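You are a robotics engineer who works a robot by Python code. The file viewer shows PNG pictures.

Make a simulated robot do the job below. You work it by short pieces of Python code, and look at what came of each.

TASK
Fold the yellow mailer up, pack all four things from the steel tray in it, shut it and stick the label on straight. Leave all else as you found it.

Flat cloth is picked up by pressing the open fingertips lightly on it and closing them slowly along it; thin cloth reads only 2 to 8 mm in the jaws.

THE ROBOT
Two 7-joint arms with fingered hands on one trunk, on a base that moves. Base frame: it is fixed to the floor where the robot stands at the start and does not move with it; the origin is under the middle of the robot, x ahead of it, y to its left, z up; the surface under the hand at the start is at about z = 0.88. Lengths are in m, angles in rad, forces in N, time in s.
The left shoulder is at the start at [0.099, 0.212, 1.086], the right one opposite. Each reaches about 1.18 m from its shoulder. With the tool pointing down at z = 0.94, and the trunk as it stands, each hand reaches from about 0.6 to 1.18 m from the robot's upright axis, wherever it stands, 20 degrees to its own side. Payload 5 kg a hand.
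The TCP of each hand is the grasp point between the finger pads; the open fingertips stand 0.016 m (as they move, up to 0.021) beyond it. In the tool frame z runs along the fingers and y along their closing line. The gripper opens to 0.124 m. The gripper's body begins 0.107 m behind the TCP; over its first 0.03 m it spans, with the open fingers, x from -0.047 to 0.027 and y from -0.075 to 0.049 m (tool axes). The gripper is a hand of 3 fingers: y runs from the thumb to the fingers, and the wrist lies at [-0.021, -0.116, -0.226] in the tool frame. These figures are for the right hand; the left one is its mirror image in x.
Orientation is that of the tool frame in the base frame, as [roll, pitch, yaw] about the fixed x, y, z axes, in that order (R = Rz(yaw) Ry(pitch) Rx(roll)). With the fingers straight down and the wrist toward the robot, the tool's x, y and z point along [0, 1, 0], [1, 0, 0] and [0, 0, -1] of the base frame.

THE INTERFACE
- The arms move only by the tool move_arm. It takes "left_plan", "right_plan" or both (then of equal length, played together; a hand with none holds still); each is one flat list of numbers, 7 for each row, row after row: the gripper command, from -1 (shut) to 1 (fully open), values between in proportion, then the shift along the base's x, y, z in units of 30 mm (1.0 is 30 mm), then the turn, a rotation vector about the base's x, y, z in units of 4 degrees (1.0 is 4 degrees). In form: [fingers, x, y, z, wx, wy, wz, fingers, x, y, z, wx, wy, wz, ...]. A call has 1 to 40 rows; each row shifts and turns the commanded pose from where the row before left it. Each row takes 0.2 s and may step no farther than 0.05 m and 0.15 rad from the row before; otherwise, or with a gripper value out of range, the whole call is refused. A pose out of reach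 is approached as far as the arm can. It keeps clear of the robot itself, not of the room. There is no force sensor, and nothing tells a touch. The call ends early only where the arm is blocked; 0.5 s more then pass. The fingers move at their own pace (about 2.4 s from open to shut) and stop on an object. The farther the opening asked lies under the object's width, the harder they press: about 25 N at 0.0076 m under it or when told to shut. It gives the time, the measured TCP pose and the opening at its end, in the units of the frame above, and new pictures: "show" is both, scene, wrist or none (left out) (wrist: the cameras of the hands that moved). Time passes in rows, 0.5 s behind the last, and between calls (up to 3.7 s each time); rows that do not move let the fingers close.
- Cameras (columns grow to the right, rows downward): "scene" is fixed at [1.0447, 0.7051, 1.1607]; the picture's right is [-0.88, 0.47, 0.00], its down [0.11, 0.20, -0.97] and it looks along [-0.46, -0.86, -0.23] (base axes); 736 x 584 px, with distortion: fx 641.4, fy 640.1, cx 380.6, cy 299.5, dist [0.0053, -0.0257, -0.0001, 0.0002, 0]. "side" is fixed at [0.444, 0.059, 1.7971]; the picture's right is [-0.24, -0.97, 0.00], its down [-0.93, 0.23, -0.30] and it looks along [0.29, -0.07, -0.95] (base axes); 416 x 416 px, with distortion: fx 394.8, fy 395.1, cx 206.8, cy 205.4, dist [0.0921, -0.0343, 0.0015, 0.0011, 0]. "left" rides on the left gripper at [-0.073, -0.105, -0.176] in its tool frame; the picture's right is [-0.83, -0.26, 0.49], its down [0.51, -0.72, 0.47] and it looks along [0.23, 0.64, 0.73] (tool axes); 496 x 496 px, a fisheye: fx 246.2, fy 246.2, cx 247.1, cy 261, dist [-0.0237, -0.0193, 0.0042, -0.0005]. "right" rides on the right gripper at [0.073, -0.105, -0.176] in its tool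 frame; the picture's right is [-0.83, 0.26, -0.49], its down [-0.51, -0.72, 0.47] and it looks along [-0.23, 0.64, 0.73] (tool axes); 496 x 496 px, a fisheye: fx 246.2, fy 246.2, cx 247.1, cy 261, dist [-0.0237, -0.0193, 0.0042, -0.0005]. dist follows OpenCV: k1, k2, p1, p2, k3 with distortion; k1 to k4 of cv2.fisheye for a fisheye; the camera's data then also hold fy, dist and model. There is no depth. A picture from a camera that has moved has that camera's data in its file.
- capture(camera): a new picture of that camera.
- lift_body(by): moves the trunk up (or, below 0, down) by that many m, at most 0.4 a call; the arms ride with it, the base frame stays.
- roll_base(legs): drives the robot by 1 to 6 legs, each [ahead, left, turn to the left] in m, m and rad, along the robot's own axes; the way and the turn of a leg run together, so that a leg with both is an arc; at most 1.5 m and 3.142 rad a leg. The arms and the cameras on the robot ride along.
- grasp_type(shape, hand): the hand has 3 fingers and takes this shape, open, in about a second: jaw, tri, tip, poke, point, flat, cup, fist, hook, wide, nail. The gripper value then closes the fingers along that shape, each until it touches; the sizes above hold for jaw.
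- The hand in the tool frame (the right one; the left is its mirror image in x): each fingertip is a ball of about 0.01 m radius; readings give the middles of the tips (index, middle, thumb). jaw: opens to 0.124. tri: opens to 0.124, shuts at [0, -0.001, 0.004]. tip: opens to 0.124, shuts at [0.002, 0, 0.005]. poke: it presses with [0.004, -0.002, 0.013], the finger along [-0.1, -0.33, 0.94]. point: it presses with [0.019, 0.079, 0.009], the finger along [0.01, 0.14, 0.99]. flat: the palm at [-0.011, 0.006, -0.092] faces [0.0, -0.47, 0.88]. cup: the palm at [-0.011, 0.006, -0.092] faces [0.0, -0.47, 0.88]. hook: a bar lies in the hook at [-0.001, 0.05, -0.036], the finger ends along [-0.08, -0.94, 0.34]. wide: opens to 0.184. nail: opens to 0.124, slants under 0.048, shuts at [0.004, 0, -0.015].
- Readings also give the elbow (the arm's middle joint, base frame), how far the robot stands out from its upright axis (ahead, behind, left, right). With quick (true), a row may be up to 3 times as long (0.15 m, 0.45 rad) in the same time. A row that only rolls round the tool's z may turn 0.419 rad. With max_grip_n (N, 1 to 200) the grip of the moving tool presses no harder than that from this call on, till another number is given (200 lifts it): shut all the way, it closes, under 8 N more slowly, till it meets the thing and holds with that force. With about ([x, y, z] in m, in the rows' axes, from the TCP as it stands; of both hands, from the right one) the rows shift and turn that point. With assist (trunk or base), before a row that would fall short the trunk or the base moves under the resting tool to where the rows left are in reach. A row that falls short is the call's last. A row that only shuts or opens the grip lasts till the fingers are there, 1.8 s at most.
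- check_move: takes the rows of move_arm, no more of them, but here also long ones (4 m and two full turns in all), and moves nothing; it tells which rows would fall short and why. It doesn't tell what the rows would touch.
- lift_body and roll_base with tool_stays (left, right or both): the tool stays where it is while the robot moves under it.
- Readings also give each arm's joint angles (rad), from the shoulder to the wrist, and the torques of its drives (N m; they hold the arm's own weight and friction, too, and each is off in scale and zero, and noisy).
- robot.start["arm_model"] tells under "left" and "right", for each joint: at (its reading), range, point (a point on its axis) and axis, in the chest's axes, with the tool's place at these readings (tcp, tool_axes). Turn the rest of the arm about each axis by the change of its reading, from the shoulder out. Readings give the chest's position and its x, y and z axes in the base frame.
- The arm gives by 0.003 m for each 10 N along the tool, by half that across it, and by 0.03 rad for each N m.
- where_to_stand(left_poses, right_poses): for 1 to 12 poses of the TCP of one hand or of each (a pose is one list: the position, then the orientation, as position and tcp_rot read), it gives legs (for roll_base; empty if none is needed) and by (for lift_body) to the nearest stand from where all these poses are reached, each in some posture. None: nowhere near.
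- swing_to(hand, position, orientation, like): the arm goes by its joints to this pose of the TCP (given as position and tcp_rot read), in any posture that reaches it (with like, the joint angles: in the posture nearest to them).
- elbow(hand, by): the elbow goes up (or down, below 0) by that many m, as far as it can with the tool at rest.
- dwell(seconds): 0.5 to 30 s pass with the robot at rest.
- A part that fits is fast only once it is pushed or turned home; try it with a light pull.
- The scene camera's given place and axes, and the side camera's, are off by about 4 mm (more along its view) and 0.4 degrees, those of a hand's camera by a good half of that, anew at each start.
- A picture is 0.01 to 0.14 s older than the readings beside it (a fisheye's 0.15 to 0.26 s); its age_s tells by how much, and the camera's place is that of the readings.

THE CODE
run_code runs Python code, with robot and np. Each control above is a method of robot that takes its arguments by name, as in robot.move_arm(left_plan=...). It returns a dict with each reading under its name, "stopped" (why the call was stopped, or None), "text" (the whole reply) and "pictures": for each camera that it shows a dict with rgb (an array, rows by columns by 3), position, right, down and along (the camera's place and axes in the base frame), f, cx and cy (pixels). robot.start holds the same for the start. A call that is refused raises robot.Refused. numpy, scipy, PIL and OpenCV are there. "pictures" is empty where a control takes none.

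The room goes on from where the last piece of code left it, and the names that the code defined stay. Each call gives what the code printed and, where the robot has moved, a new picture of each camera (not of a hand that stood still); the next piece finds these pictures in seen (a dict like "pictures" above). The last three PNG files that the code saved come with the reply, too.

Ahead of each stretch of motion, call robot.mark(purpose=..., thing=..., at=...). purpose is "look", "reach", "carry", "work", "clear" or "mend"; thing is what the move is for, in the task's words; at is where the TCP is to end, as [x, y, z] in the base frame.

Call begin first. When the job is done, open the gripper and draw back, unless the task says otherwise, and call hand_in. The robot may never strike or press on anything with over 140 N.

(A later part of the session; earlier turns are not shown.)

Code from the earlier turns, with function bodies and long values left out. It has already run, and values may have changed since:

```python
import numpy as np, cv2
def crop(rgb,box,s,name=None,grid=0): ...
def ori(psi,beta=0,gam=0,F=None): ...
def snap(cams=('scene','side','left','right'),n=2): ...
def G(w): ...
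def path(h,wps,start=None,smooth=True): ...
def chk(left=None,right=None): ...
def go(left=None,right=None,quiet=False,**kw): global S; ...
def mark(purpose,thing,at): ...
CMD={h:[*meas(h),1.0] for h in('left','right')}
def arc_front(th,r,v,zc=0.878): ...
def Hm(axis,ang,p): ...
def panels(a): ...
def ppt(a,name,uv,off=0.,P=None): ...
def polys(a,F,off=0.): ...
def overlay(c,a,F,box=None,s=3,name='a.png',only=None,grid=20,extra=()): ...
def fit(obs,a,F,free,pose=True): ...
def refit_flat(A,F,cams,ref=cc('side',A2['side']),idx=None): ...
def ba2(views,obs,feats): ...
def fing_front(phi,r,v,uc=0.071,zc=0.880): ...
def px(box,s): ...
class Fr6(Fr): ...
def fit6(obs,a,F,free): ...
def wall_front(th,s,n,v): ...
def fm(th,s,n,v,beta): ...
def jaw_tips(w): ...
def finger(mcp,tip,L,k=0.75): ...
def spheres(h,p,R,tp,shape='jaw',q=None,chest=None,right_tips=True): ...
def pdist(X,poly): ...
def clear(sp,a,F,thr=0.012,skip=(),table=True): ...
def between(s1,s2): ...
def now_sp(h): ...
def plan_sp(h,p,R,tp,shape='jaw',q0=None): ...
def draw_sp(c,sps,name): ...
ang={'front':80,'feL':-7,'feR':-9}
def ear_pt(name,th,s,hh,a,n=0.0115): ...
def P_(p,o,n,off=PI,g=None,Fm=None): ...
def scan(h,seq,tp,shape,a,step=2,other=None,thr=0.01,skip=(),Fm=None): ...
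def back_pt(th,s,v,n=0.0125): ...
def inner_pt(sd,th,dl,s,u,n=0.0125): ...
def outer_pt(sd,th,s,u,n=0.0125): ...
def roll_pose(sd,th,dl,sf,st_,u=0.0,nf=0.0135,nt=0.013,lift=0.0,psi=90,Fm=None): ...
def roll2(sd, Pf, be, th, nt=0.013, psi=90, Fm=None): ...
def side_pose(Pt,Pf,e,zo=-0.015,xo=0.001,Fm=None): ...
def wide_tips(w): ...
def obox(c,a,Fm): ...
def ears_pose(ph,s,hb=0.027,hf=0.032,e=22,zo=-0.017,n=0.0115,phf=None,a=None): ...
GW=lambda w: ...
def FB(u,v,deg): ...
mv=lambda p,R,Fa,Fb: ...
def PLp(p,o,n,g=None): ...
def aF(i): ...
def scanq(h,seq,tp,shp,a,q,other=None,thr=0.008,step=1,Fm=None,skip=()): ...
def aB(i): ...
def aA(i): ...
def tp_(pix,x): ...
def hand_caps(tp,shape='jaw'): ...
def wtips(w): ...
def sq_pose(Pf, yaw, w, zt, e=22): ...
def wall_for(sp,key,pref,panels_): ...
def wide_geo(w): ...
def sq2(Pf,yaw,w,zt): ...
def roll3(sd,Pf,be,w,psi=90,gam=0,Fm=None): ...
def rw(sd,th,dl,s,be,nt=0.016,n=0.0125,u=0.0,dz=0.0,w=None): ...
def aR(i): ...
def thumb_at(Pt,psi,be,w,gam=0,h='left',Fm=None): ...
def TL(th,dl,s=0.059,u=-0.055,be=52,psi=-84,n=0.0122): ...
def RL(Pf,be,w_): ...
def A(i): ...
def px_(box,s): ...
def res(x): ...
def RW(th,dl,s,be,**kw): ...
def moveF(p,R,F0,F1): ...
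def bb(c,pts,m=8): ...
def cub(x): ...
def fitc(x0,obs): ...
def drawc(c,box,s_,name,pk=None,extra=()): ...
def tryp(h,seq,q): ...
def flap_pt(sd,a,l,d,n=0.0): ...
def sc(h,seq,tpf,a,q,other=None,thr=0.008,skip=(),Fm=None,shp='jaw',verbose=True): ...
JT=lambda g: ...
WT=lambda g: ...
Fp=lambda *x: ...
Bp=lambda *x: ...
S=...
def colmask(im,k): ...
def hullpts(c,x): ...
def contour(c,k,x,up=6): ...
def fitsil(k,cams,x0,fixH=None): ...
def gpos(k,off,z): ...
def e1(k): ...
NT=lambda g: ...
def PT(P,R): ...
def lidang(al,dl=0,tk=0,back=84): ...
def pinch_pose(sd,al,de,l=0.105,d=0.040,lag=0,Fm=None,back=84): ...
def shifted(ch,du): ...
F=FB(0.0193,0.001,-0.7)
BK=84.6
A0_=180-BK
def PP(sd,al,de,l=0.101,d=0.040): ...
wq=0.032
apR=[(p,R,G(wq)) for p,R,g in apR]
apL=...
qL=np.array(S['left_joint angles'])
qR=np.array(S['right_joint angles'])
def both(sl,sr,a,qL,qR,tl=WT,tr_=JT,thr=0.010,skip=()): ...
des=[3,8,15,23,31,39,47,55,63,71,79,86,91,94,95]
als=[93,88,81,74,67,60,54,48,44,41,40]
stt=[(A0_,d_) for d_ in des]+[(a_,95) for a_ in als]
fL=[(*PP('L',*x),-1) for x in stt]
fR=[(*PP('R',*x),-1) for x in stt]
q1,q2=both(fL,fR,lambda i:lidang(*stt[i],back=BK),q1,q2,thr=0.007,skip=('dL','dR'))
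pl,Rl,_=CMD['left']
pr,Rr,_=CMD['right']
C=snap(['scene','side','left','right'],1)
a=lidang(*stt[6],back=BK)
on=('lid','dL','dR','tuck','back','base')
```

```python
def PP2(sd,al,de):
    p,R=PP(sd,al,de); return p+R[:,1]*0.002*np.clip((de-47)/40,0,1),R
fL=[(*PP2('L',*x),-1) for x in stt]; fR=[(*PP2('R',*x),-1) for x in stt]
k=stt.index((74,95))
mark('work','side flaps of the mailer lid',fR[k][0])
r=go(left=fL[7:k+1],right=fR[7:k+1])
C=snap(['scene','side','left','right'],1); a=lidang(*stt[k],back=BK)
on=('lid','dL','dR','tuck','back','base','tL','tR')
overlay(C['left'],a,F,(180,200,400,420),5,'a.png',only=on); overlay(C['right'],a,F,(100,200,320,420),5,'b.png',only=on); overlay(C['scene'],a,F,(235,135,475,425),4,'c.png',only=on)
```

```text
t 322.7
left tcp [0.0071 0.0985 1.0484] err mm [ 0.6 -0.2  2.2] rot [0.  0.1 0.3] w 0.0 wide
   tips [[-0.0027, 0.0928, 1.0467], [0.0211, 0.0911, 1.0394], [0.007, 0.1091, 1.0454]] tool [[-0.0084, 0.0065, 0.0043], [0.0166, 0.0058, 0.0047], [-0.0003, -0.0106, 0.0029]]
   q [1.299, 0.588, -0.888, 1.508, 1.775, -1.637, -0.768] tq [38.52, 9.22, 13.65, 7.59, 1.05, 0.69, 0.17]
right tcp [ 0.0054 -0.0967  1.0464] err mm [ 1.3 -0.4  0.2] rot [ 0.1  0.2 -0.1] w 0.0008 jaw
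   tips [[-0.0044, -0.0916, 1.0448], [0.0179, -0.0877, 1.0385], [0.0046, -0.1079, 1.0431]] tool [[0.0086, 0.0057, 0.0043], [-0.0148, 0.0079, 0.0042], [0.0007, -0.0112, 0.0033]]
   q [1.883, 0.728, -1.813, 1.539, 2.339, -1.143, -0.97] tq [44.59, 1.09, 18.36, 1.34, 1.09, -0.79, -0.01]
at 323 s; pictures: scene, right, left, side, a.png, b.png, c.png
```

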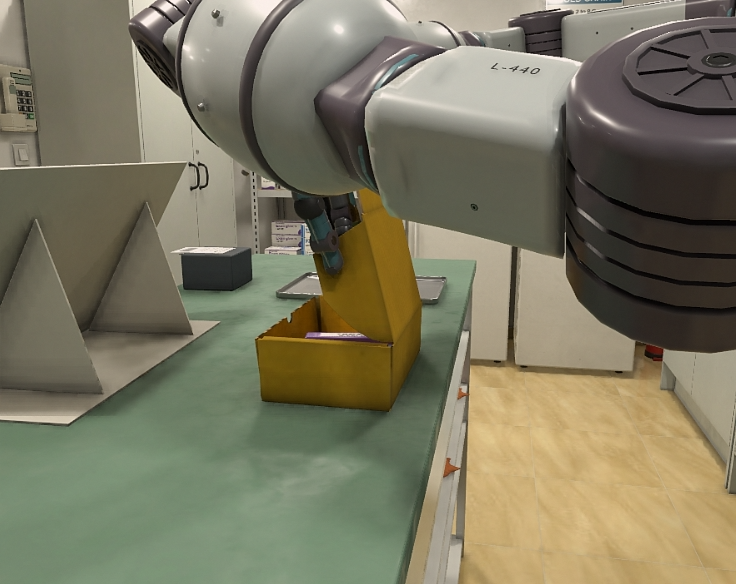

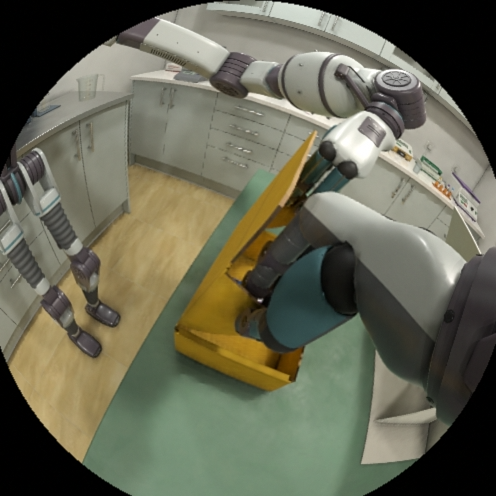

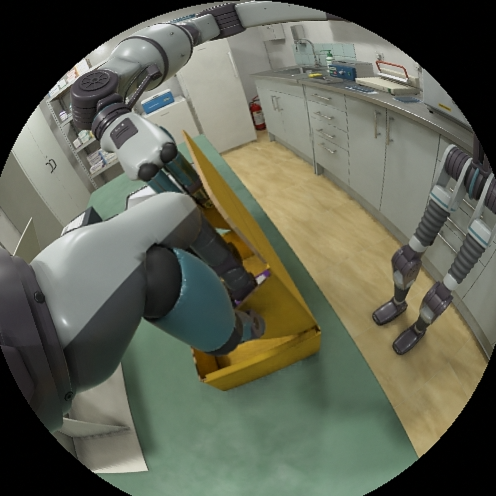

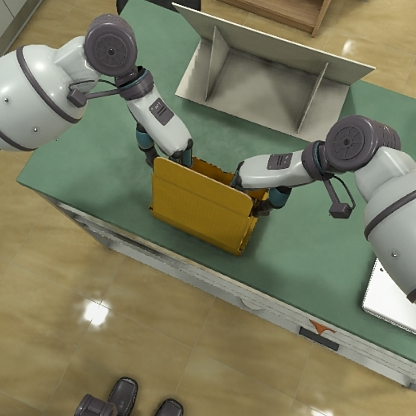

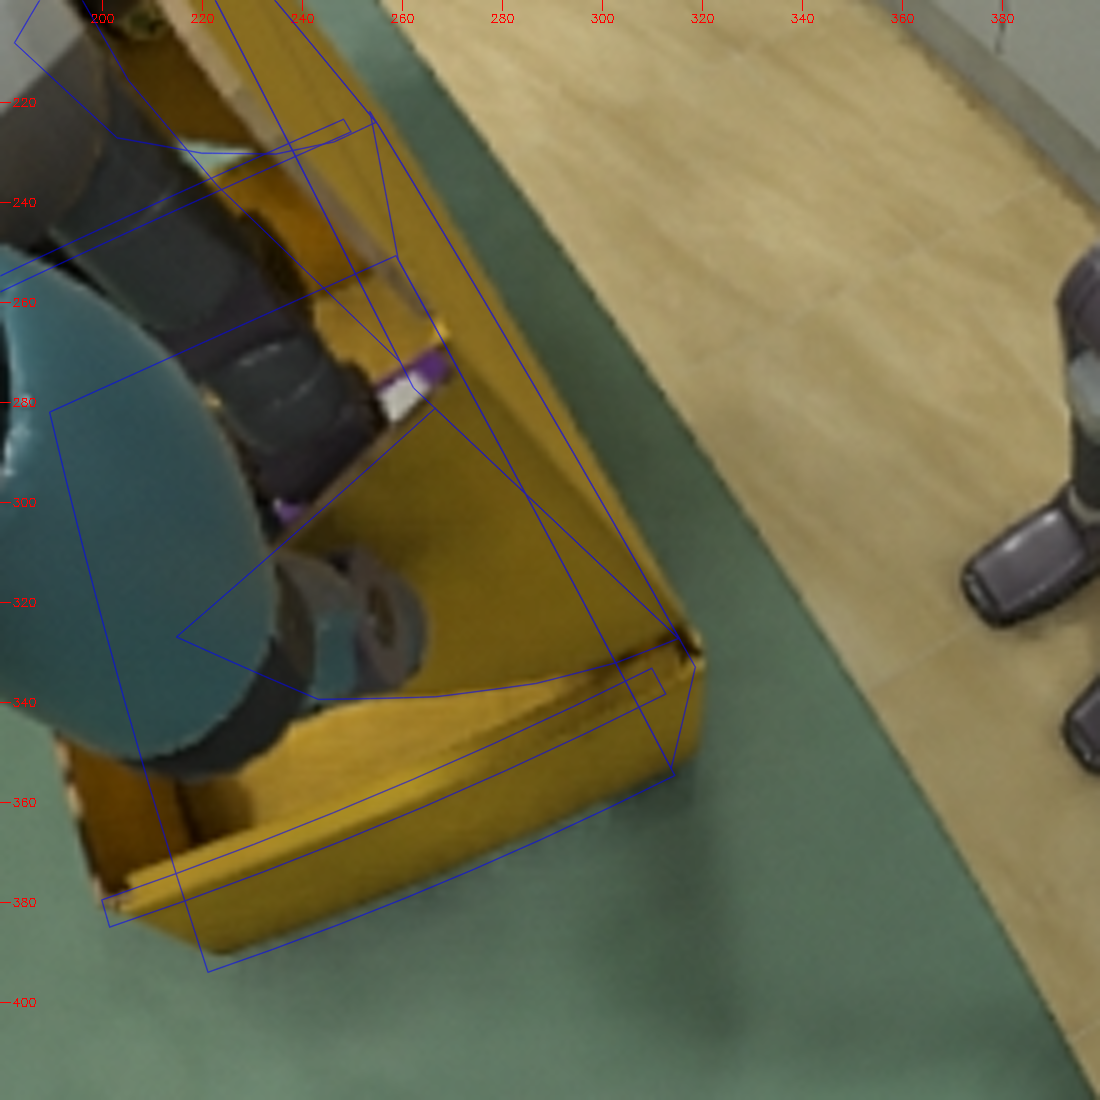

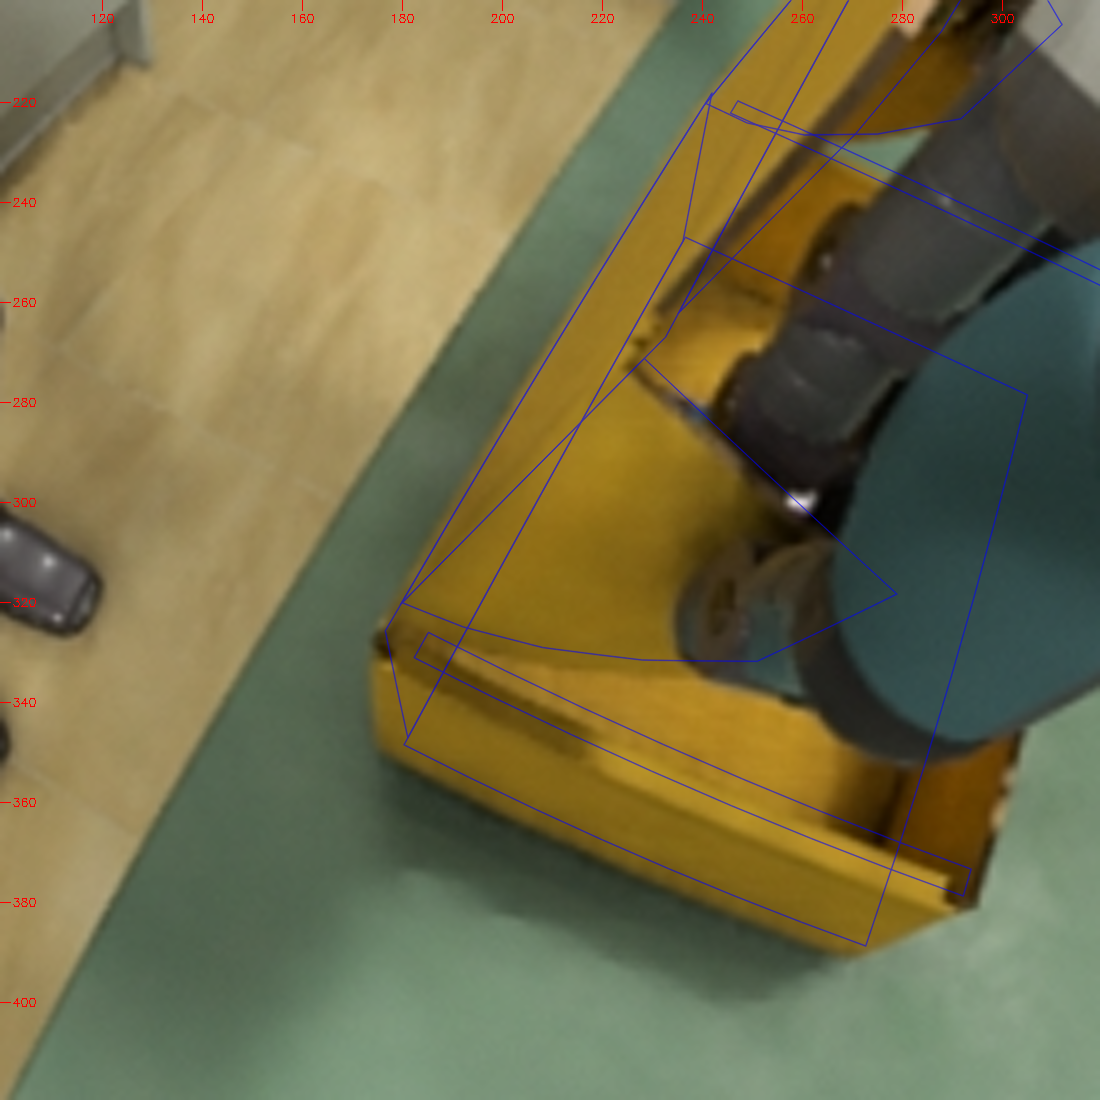

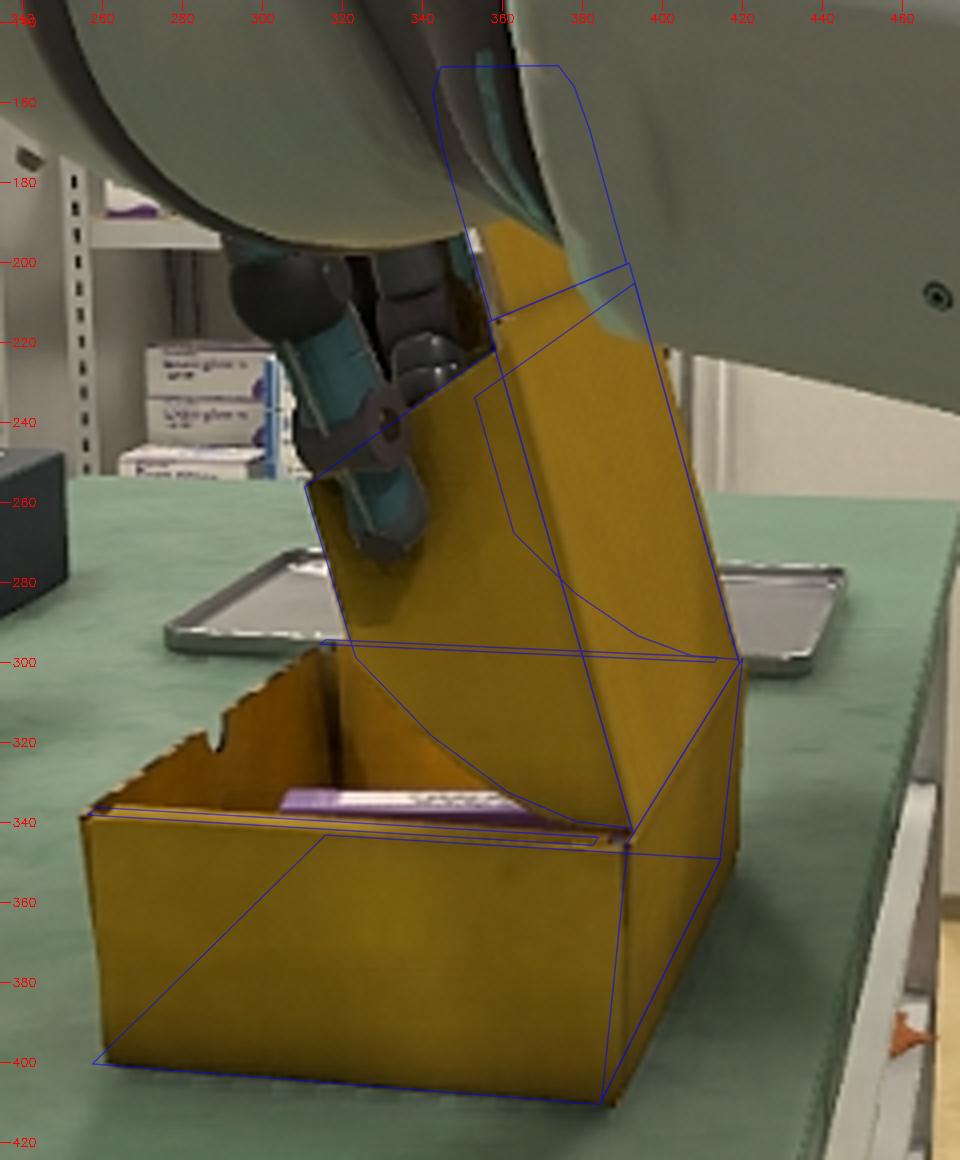

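```python
k2=stt.index((54,95))
mark('work','lid of the yellow mailer',fR[-1][0])
r=go(left=fL[k+1:k2+1],right=fR[k+1:k2+1])
C=snap(['scene','side','left','right'],1); a=lidang(*stt[k2],back=BK)
crop(C['left']['rgb'],(200,240,380,420),6,'a.png',20); crop(C['right']['rgb'],(120,240,300,420),6,'b.png',20); overlay(C['scene'],a,F,(235,185,475,425),4,'c.png',only=on)
```

```text
t 323.9
left tcp [0.032  0.0966 1.0209] err mm [-1.2 -1.8  3.1] rot [-0.1  0.  -0.3] w 0.0 wide
   tips [[0.0222, 0.091, 1.0227], [0.0417, 0.0882, 1.0088], [0.031, 0.1072, 1.0182]] tool [[-0.0084, 0.0065, 0.0043], [0.0157, 0.0069, 0.004], [-0.0003, -0.0106, 0.0029]]
   q [1.347, 0.421, -0.934, 1.091, 1.897, -1.847, -0.789] tq [43.89, 7.83, 12.95, 8.4, 1.04, -0.05, -0.03]
right tcp [ 0.0303 -0.0979  1.018 ] err mm [-0.6 -1.2  0.2] rot [ 0.1  0.2 -0.1] w 0.0007 jaw
   tips [[0.0205, -0.0928, 1.0199], [0.0393, -0.0888, 1.0063], [0.0284, -0.1091, 1.0151]] tool [[0.0086, 0.0057, 0.0043], [-0.0148, 0.0079, 0.0042], [0.0007, -0.0112, 0.0033]]
   q [1.754, 0.546, -1.782, 1.14, 2.524, -1.475, -0.991] tq [51.9, 1.68, 17.65, 0.71, 1.41, -1.09, -0.05]
at 324 s; pictures: scene, right, left, side, a.png, b.png, c.png
```

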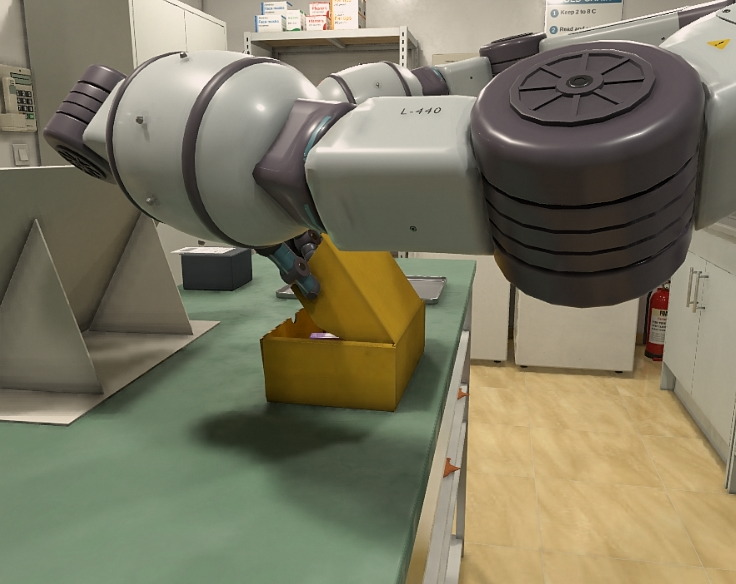

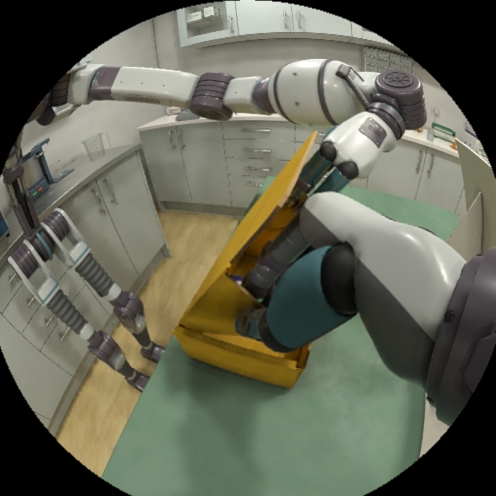

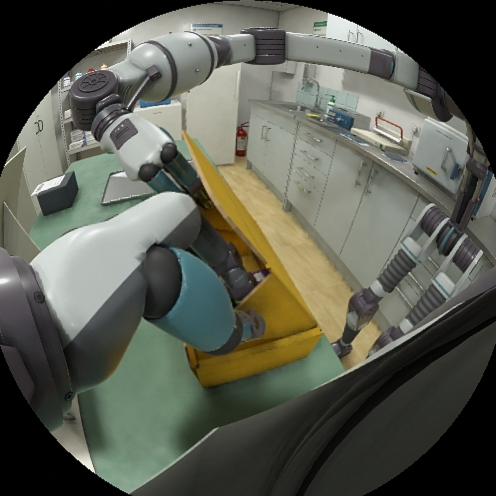

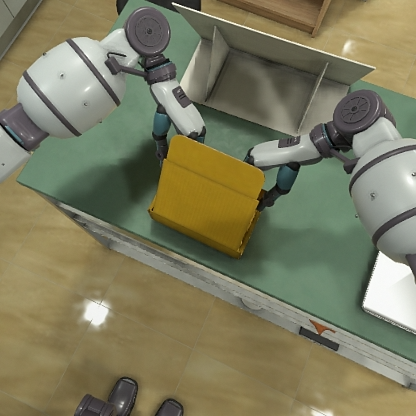

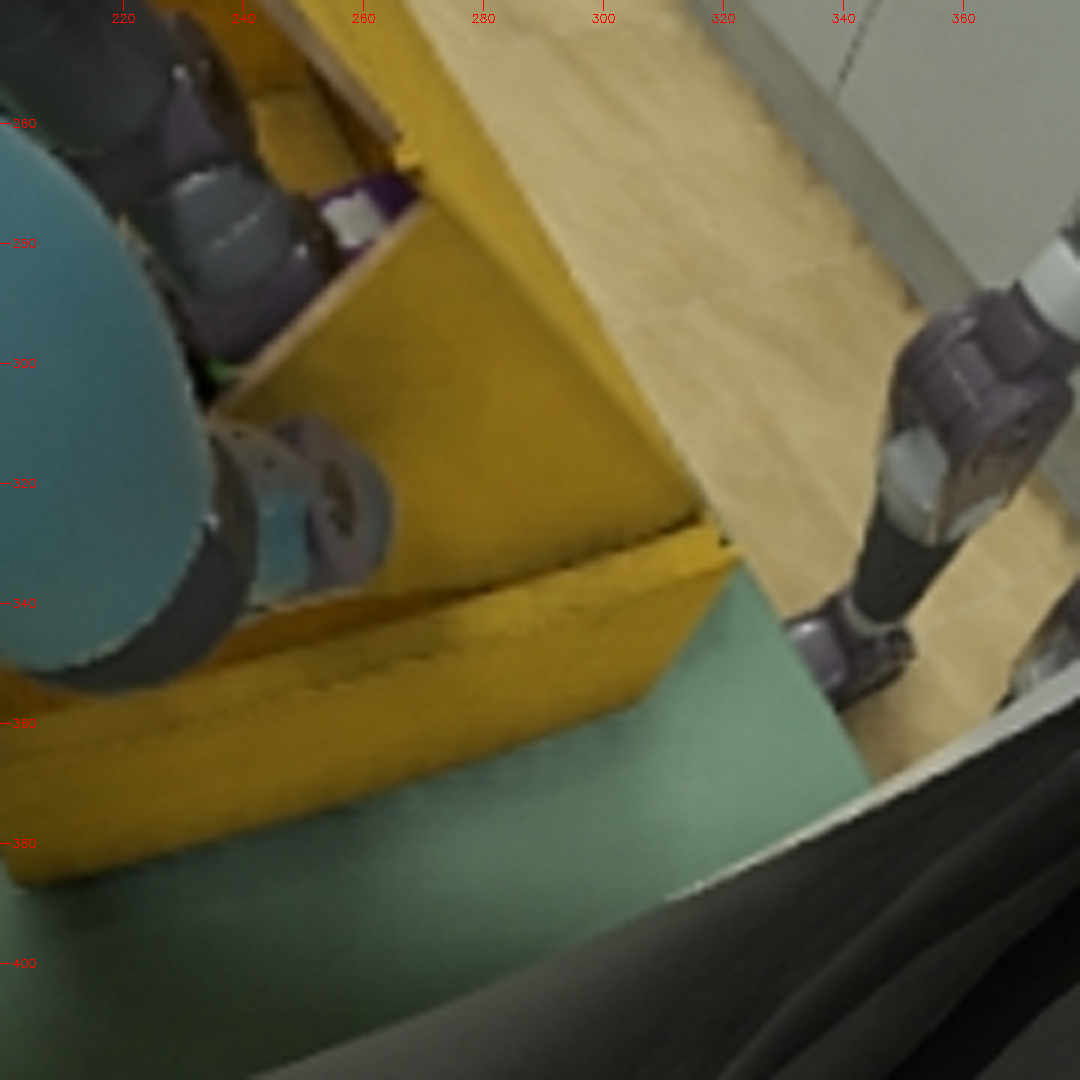

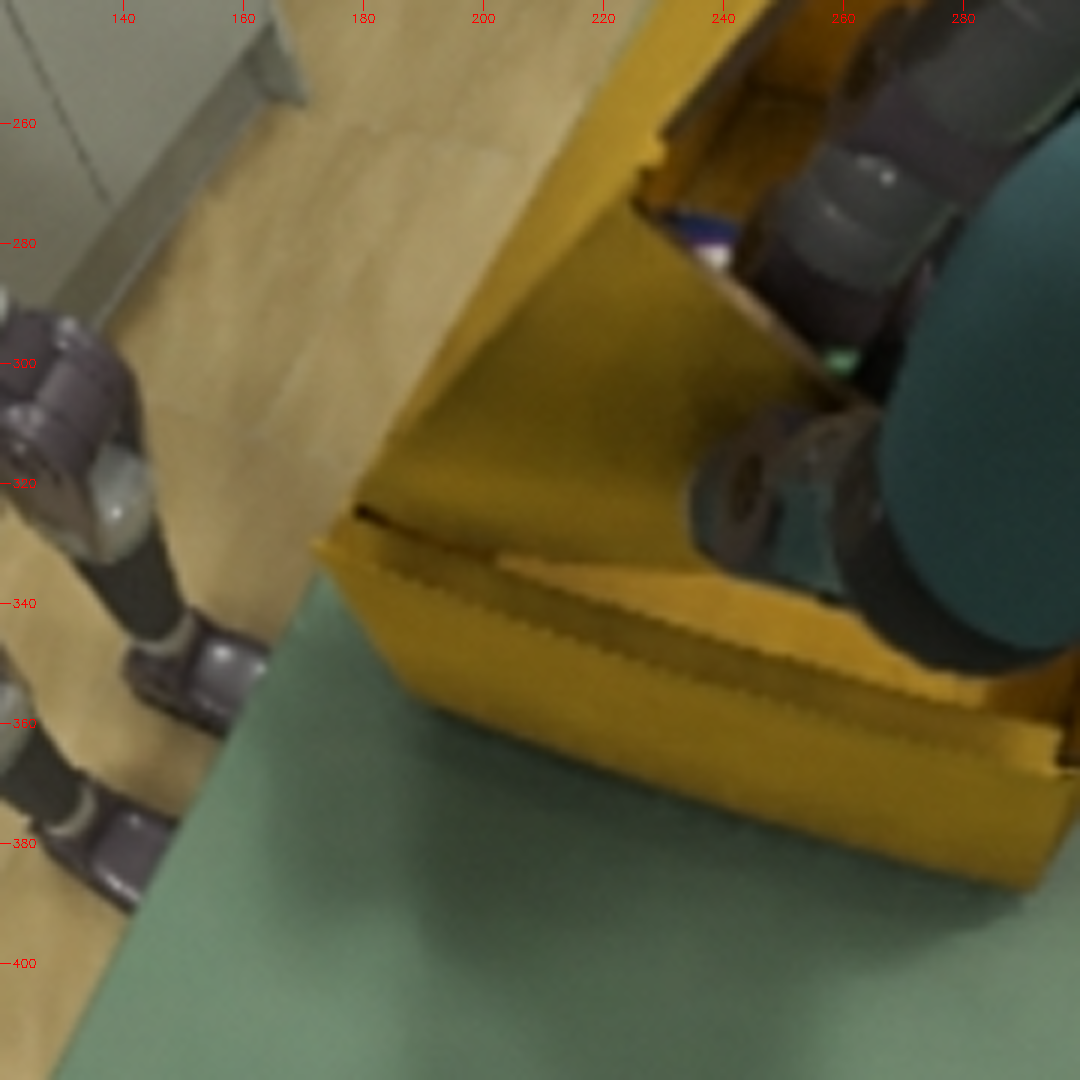

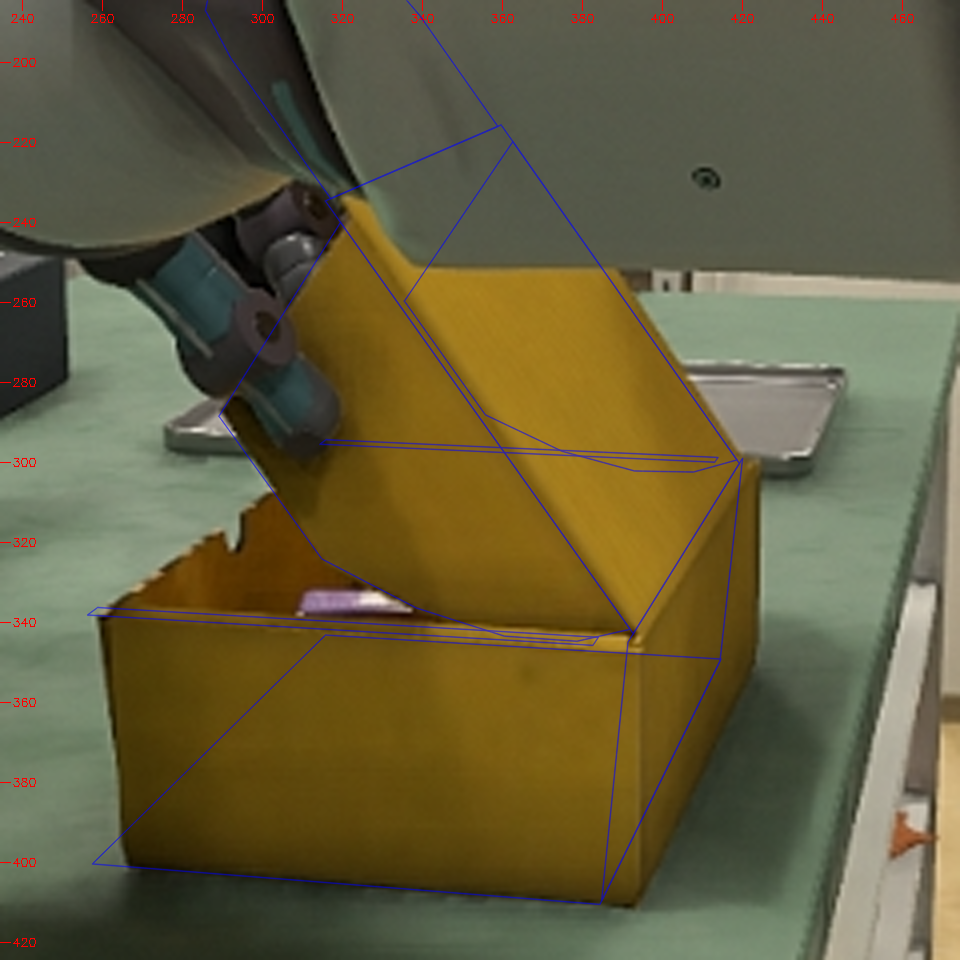

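```python
r=go(left=fL[k2+1:],right=fR[k2+1:])
C=snap(['scene','side','left','right'],2); a=lidang(*stt[-1],back=BK)
crop(C['left']['rgb'],(180,220,380,420),5,'a.png',20); crop(C['right']['rgb'],(120,220,320,420),5,'b.png',20); overlay(C['scene'],a,F,(235,185,475,425),4,'c.png',only=on)
```

```text
t 325.4
left tcp [0.0452 0.099  0.9947] err mm [-0.2  0.8  1.4] rot [-0.1  0.  -0. ] w 0.0 wide
   tips [[0.0354, 0.0921, 0.9995], [0.0511, 0.0907, 0.9799], [0.0435, 0.1097, 0.9923]] tool [[-0.0092, 0.0079, 0.0043], [0.0159, 0.0069, 0.0049], [-0.0003, -0.0106, 0.0029]]
   q [1.415, 0.295, -1.056, 0.726, 2.018, -1.977, -0.843] tq [47.42, 4.56, 10.64, 8.84, 0.81, -0.03, -0.07]
right tcp [ 0.0424 -0.0977  0.9935] err mm [-0.5 -0.9  0.2] rot [-0.1 -0.  -0.3] w 0.0 jaw
   tips [[0.0328, -0.0928, 0.9969], [0.0473, -0.0886, 0.9795], [0.0399, -0.1089, 0.9912]] tool [[0.0084, 0.0055, 0.0053], [-0.0145, 0.008, 0.0054], [0.0007, -0.0112, 0.0033]]
   q [1.634, 0.396, -1.714, 0.81, 2.571, -1.738, -0.96] tq [55.38, 2.64, 15.31, 0.95, 1.67, -1.69, -0.28]
at 326 s; pictures: scene, right, left, side, a.png, b.png, c.png
```

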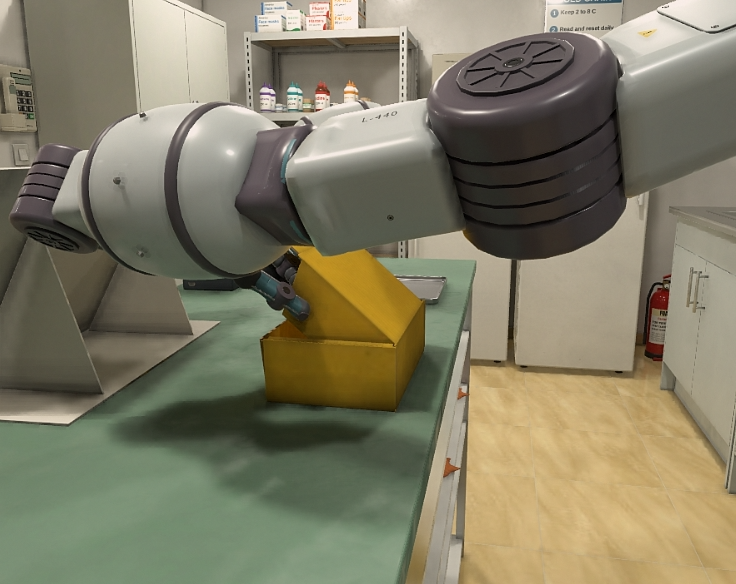

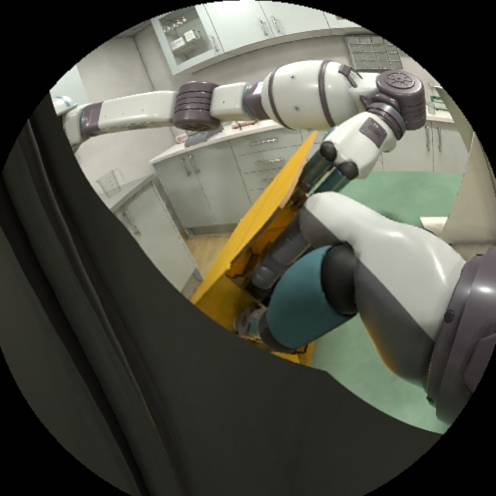

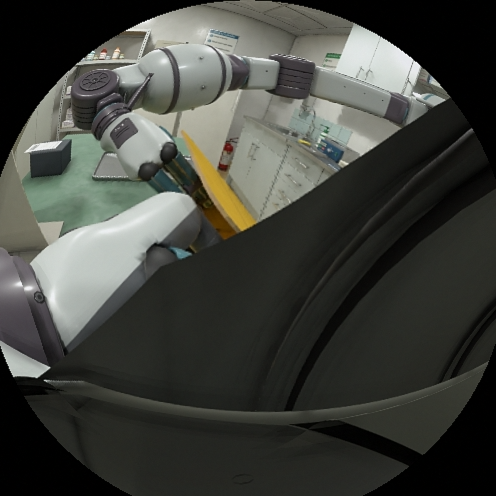

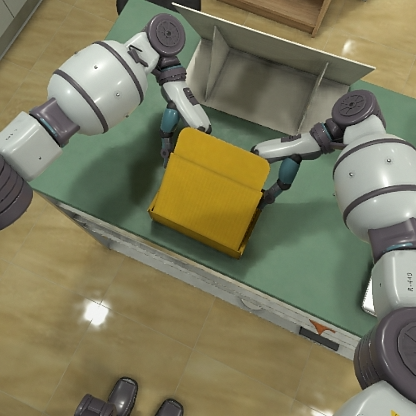

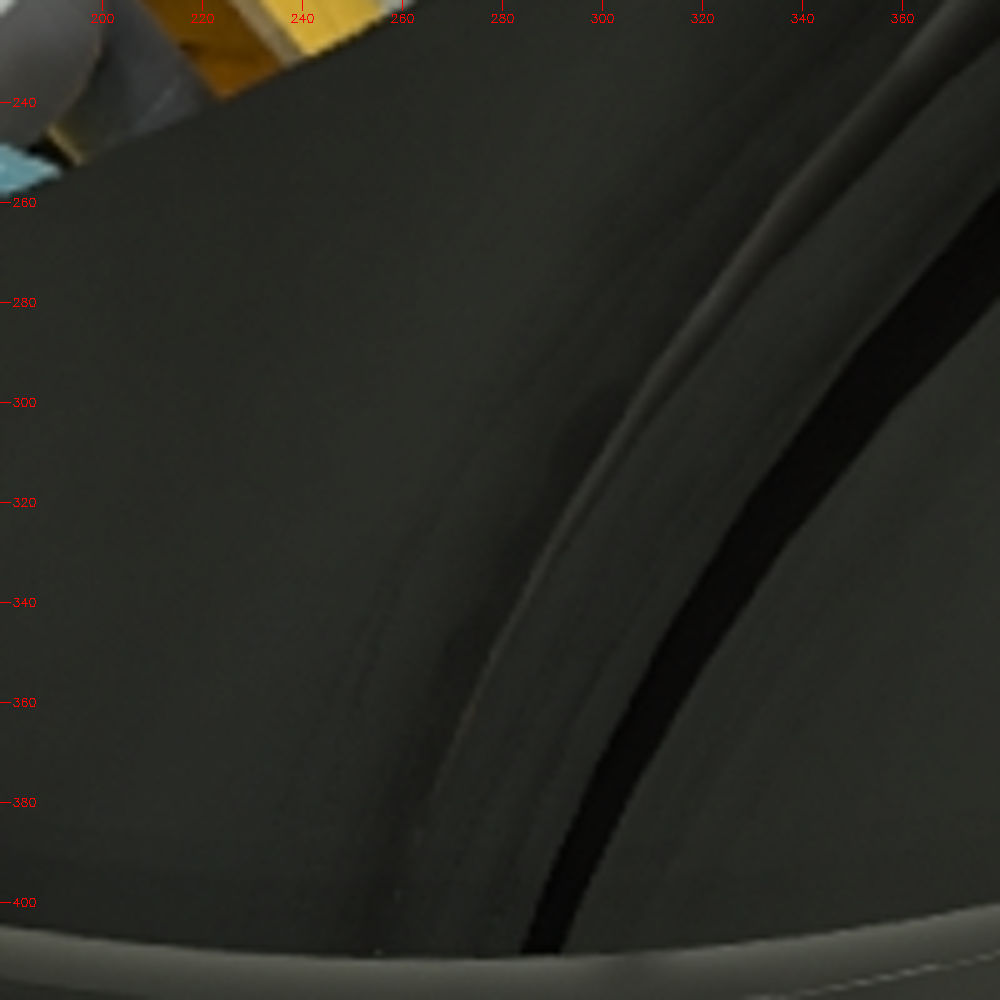

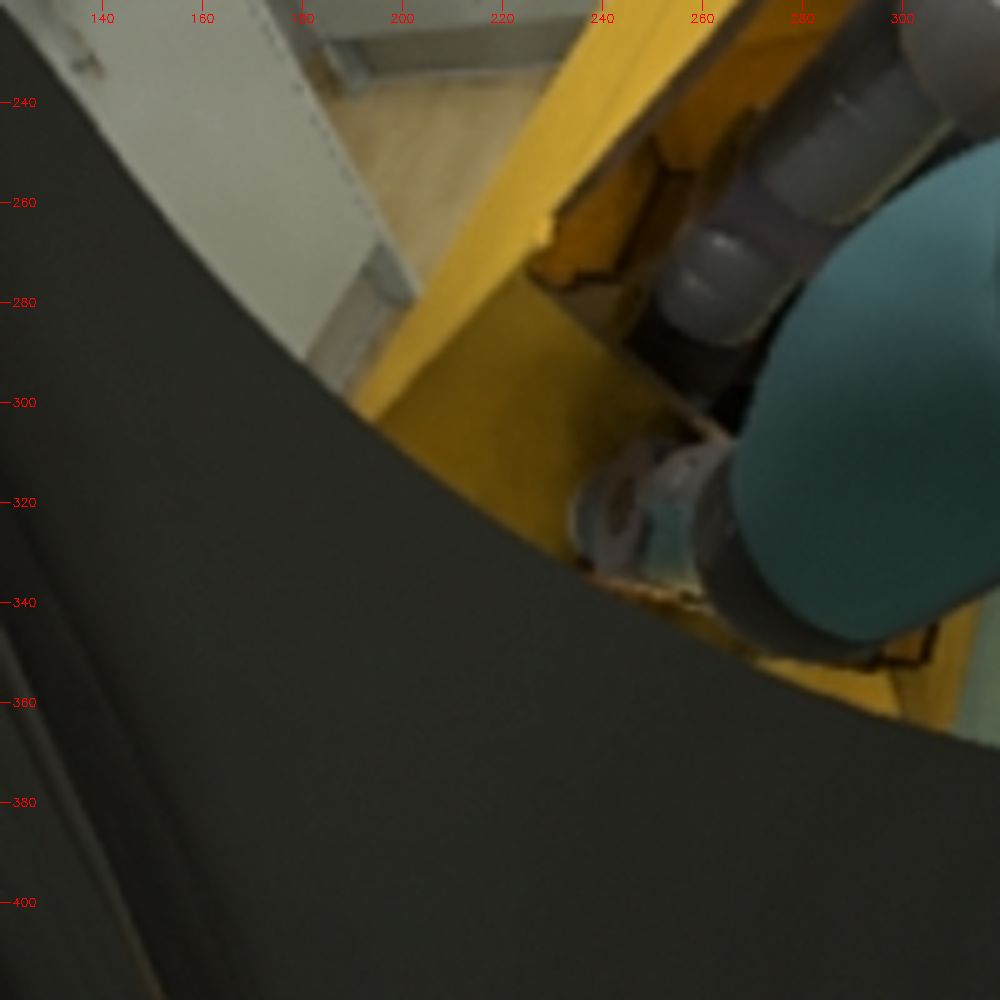

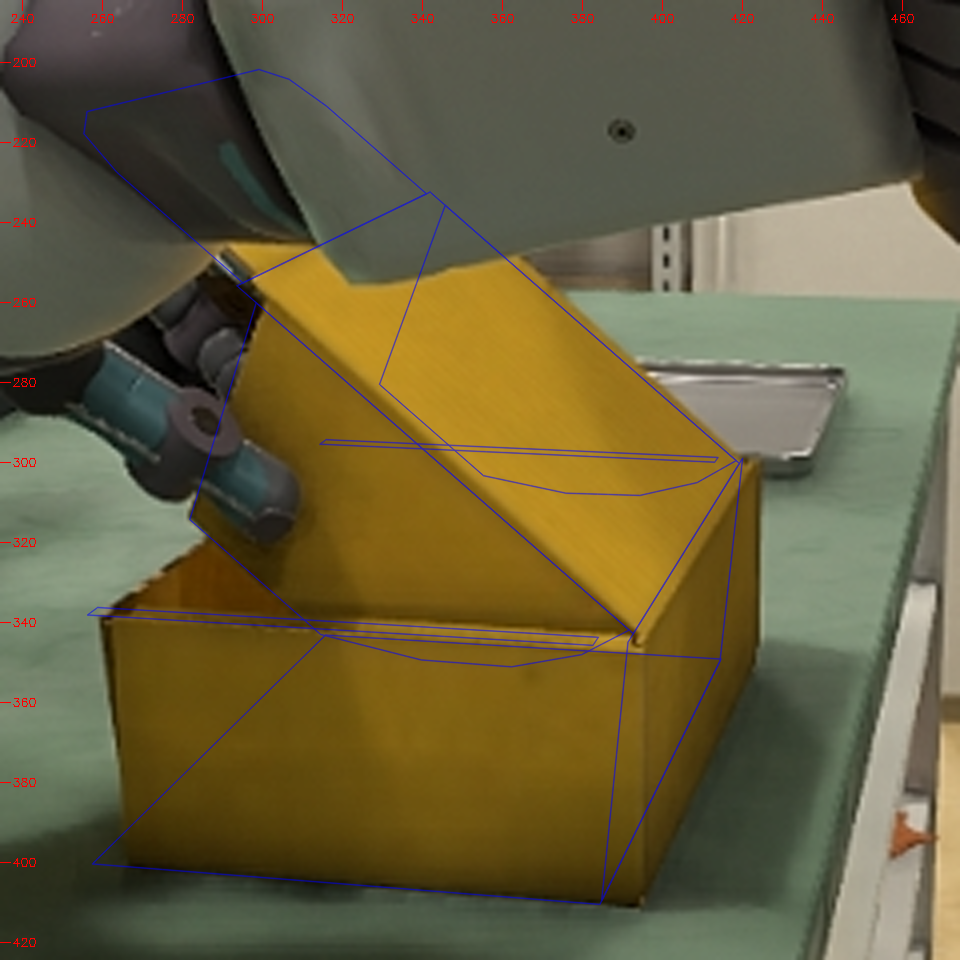

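```python
crop(C['side']['rgb'],(135,115,290,270),7,'a.png',10); crop(C['scene']['rgb'],(245,235,445,425),5,'b.png',10)
Ft=FB(0.008,-0.001,-0.7); at=lidang(40,95,back=91); at['front']=87
overlay(C['side'],at,Ft,(135,115,290,270),7,'c.png',only=('lid','tuck','back','base','sL','sR','front'))
```

```text
at 326 s; pictures: a.png, b.png, c.png
```

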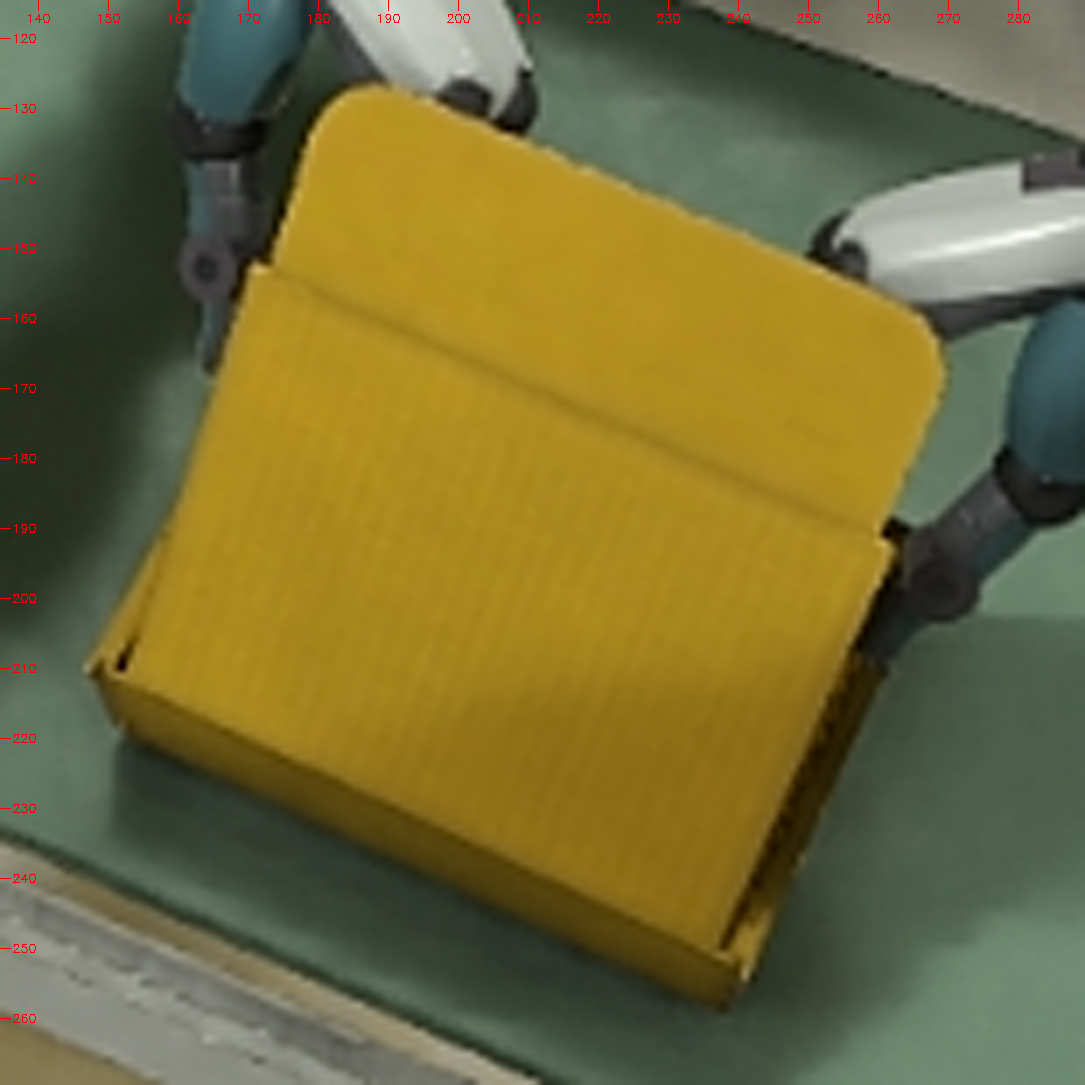

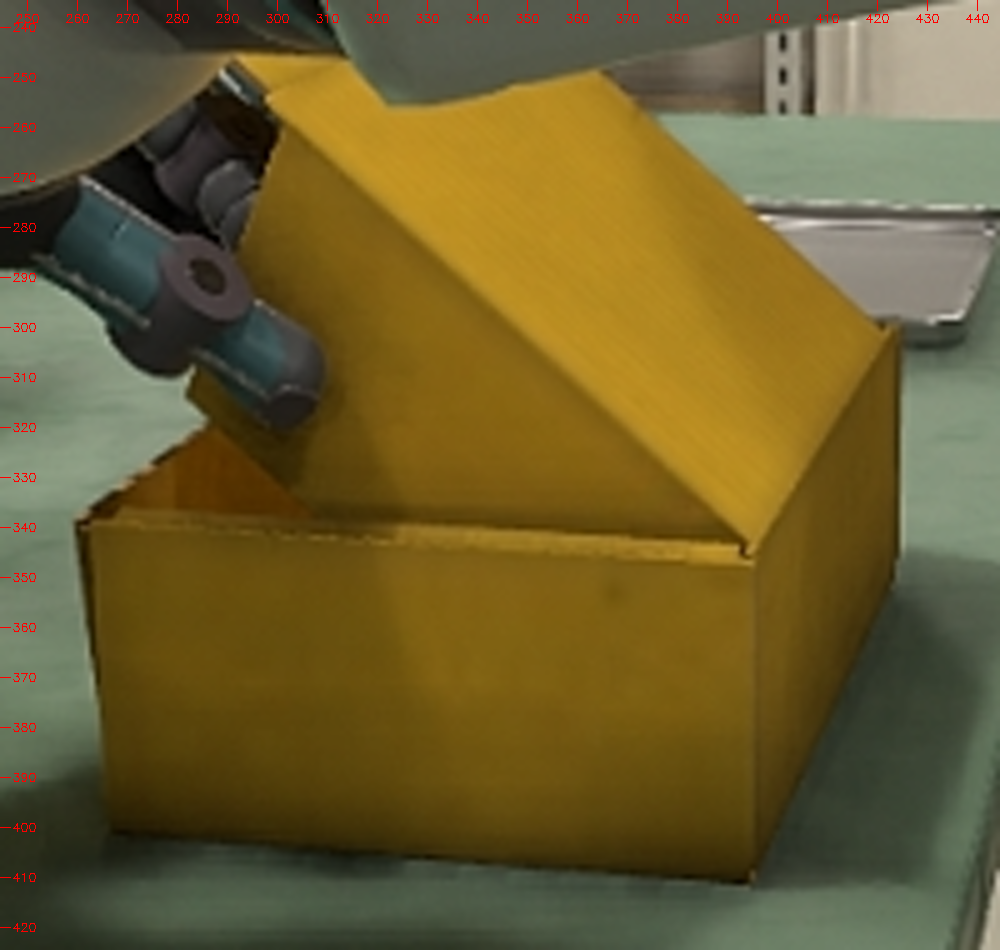

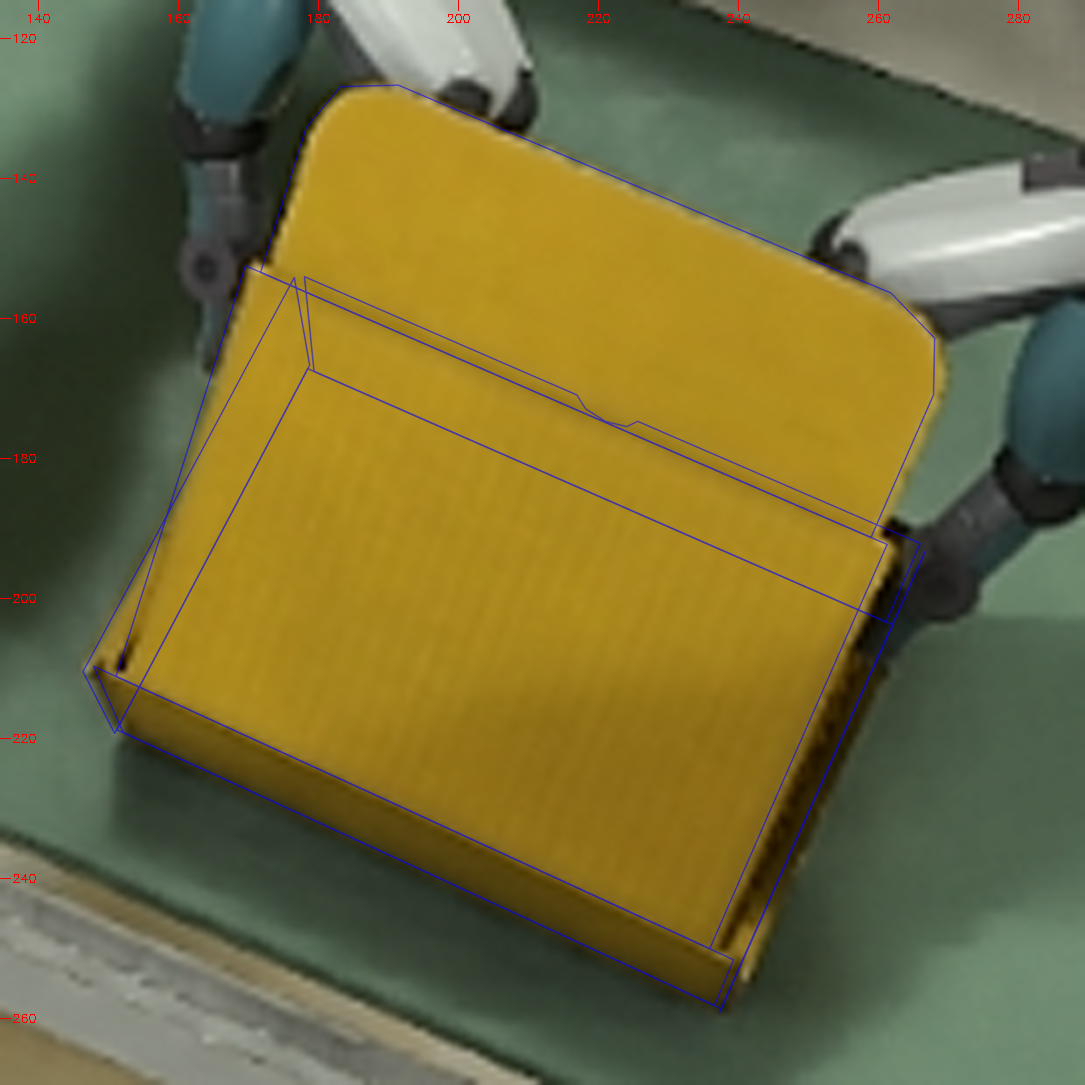

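```python
s=px((245,235),5); d=px((135,115),7); Sc=C['scene']; Sd=C['side']
obs=[(Sc,'base',(0.0755,0.1145),s(110,829)),(Sc,'base',(-0.0755,0.1145),s(752,880)),(Sc,'front',(0.147,0.111),s(80,524)),(Sc,'lid',(-0.293,0.103),s(267,99)),(Sc,'lid',(-0.1495,0.103),s(752,545)),(Sc,'sR',(-0.0755,-0.188),s(899,328)),(Sc,'dL',(-0.263,0.167),s(188,396)),
     (Sd,'lid',(-0.293,0.103),d(254,264)),(Sd,'lid',(-0.293,-0.103),d(894,541)),(Sd,'sL',(-0.0755,0.188),d(88,669)),(Sd,'sR',(-0.0755,-0.188),d(747,981))]
a2,F2=fit(obs,at,Ft,['back','front','lid'])
print('alpha',180-a2['back']-a2['lid'])
```

```text
res [-0.6 -0.1  0.8  0.1 -0.  -1.  -1.7  0.3 -0.4 -1.7  0.1 -1.4  2.  -0.9 -0.6 -0.1 -0.3  0.3 -0.2  0.3 -1.  -1.2]
{'back': np.float64(91.8), 'front': np.float64(85.1), 'lid': np.float64(47.9)} pose in B [ 0.0084 -0.0022  0.    ] -0.78
alpha 40.329862383529715
at 326 s; pictures: none, as the robot has not moved
```

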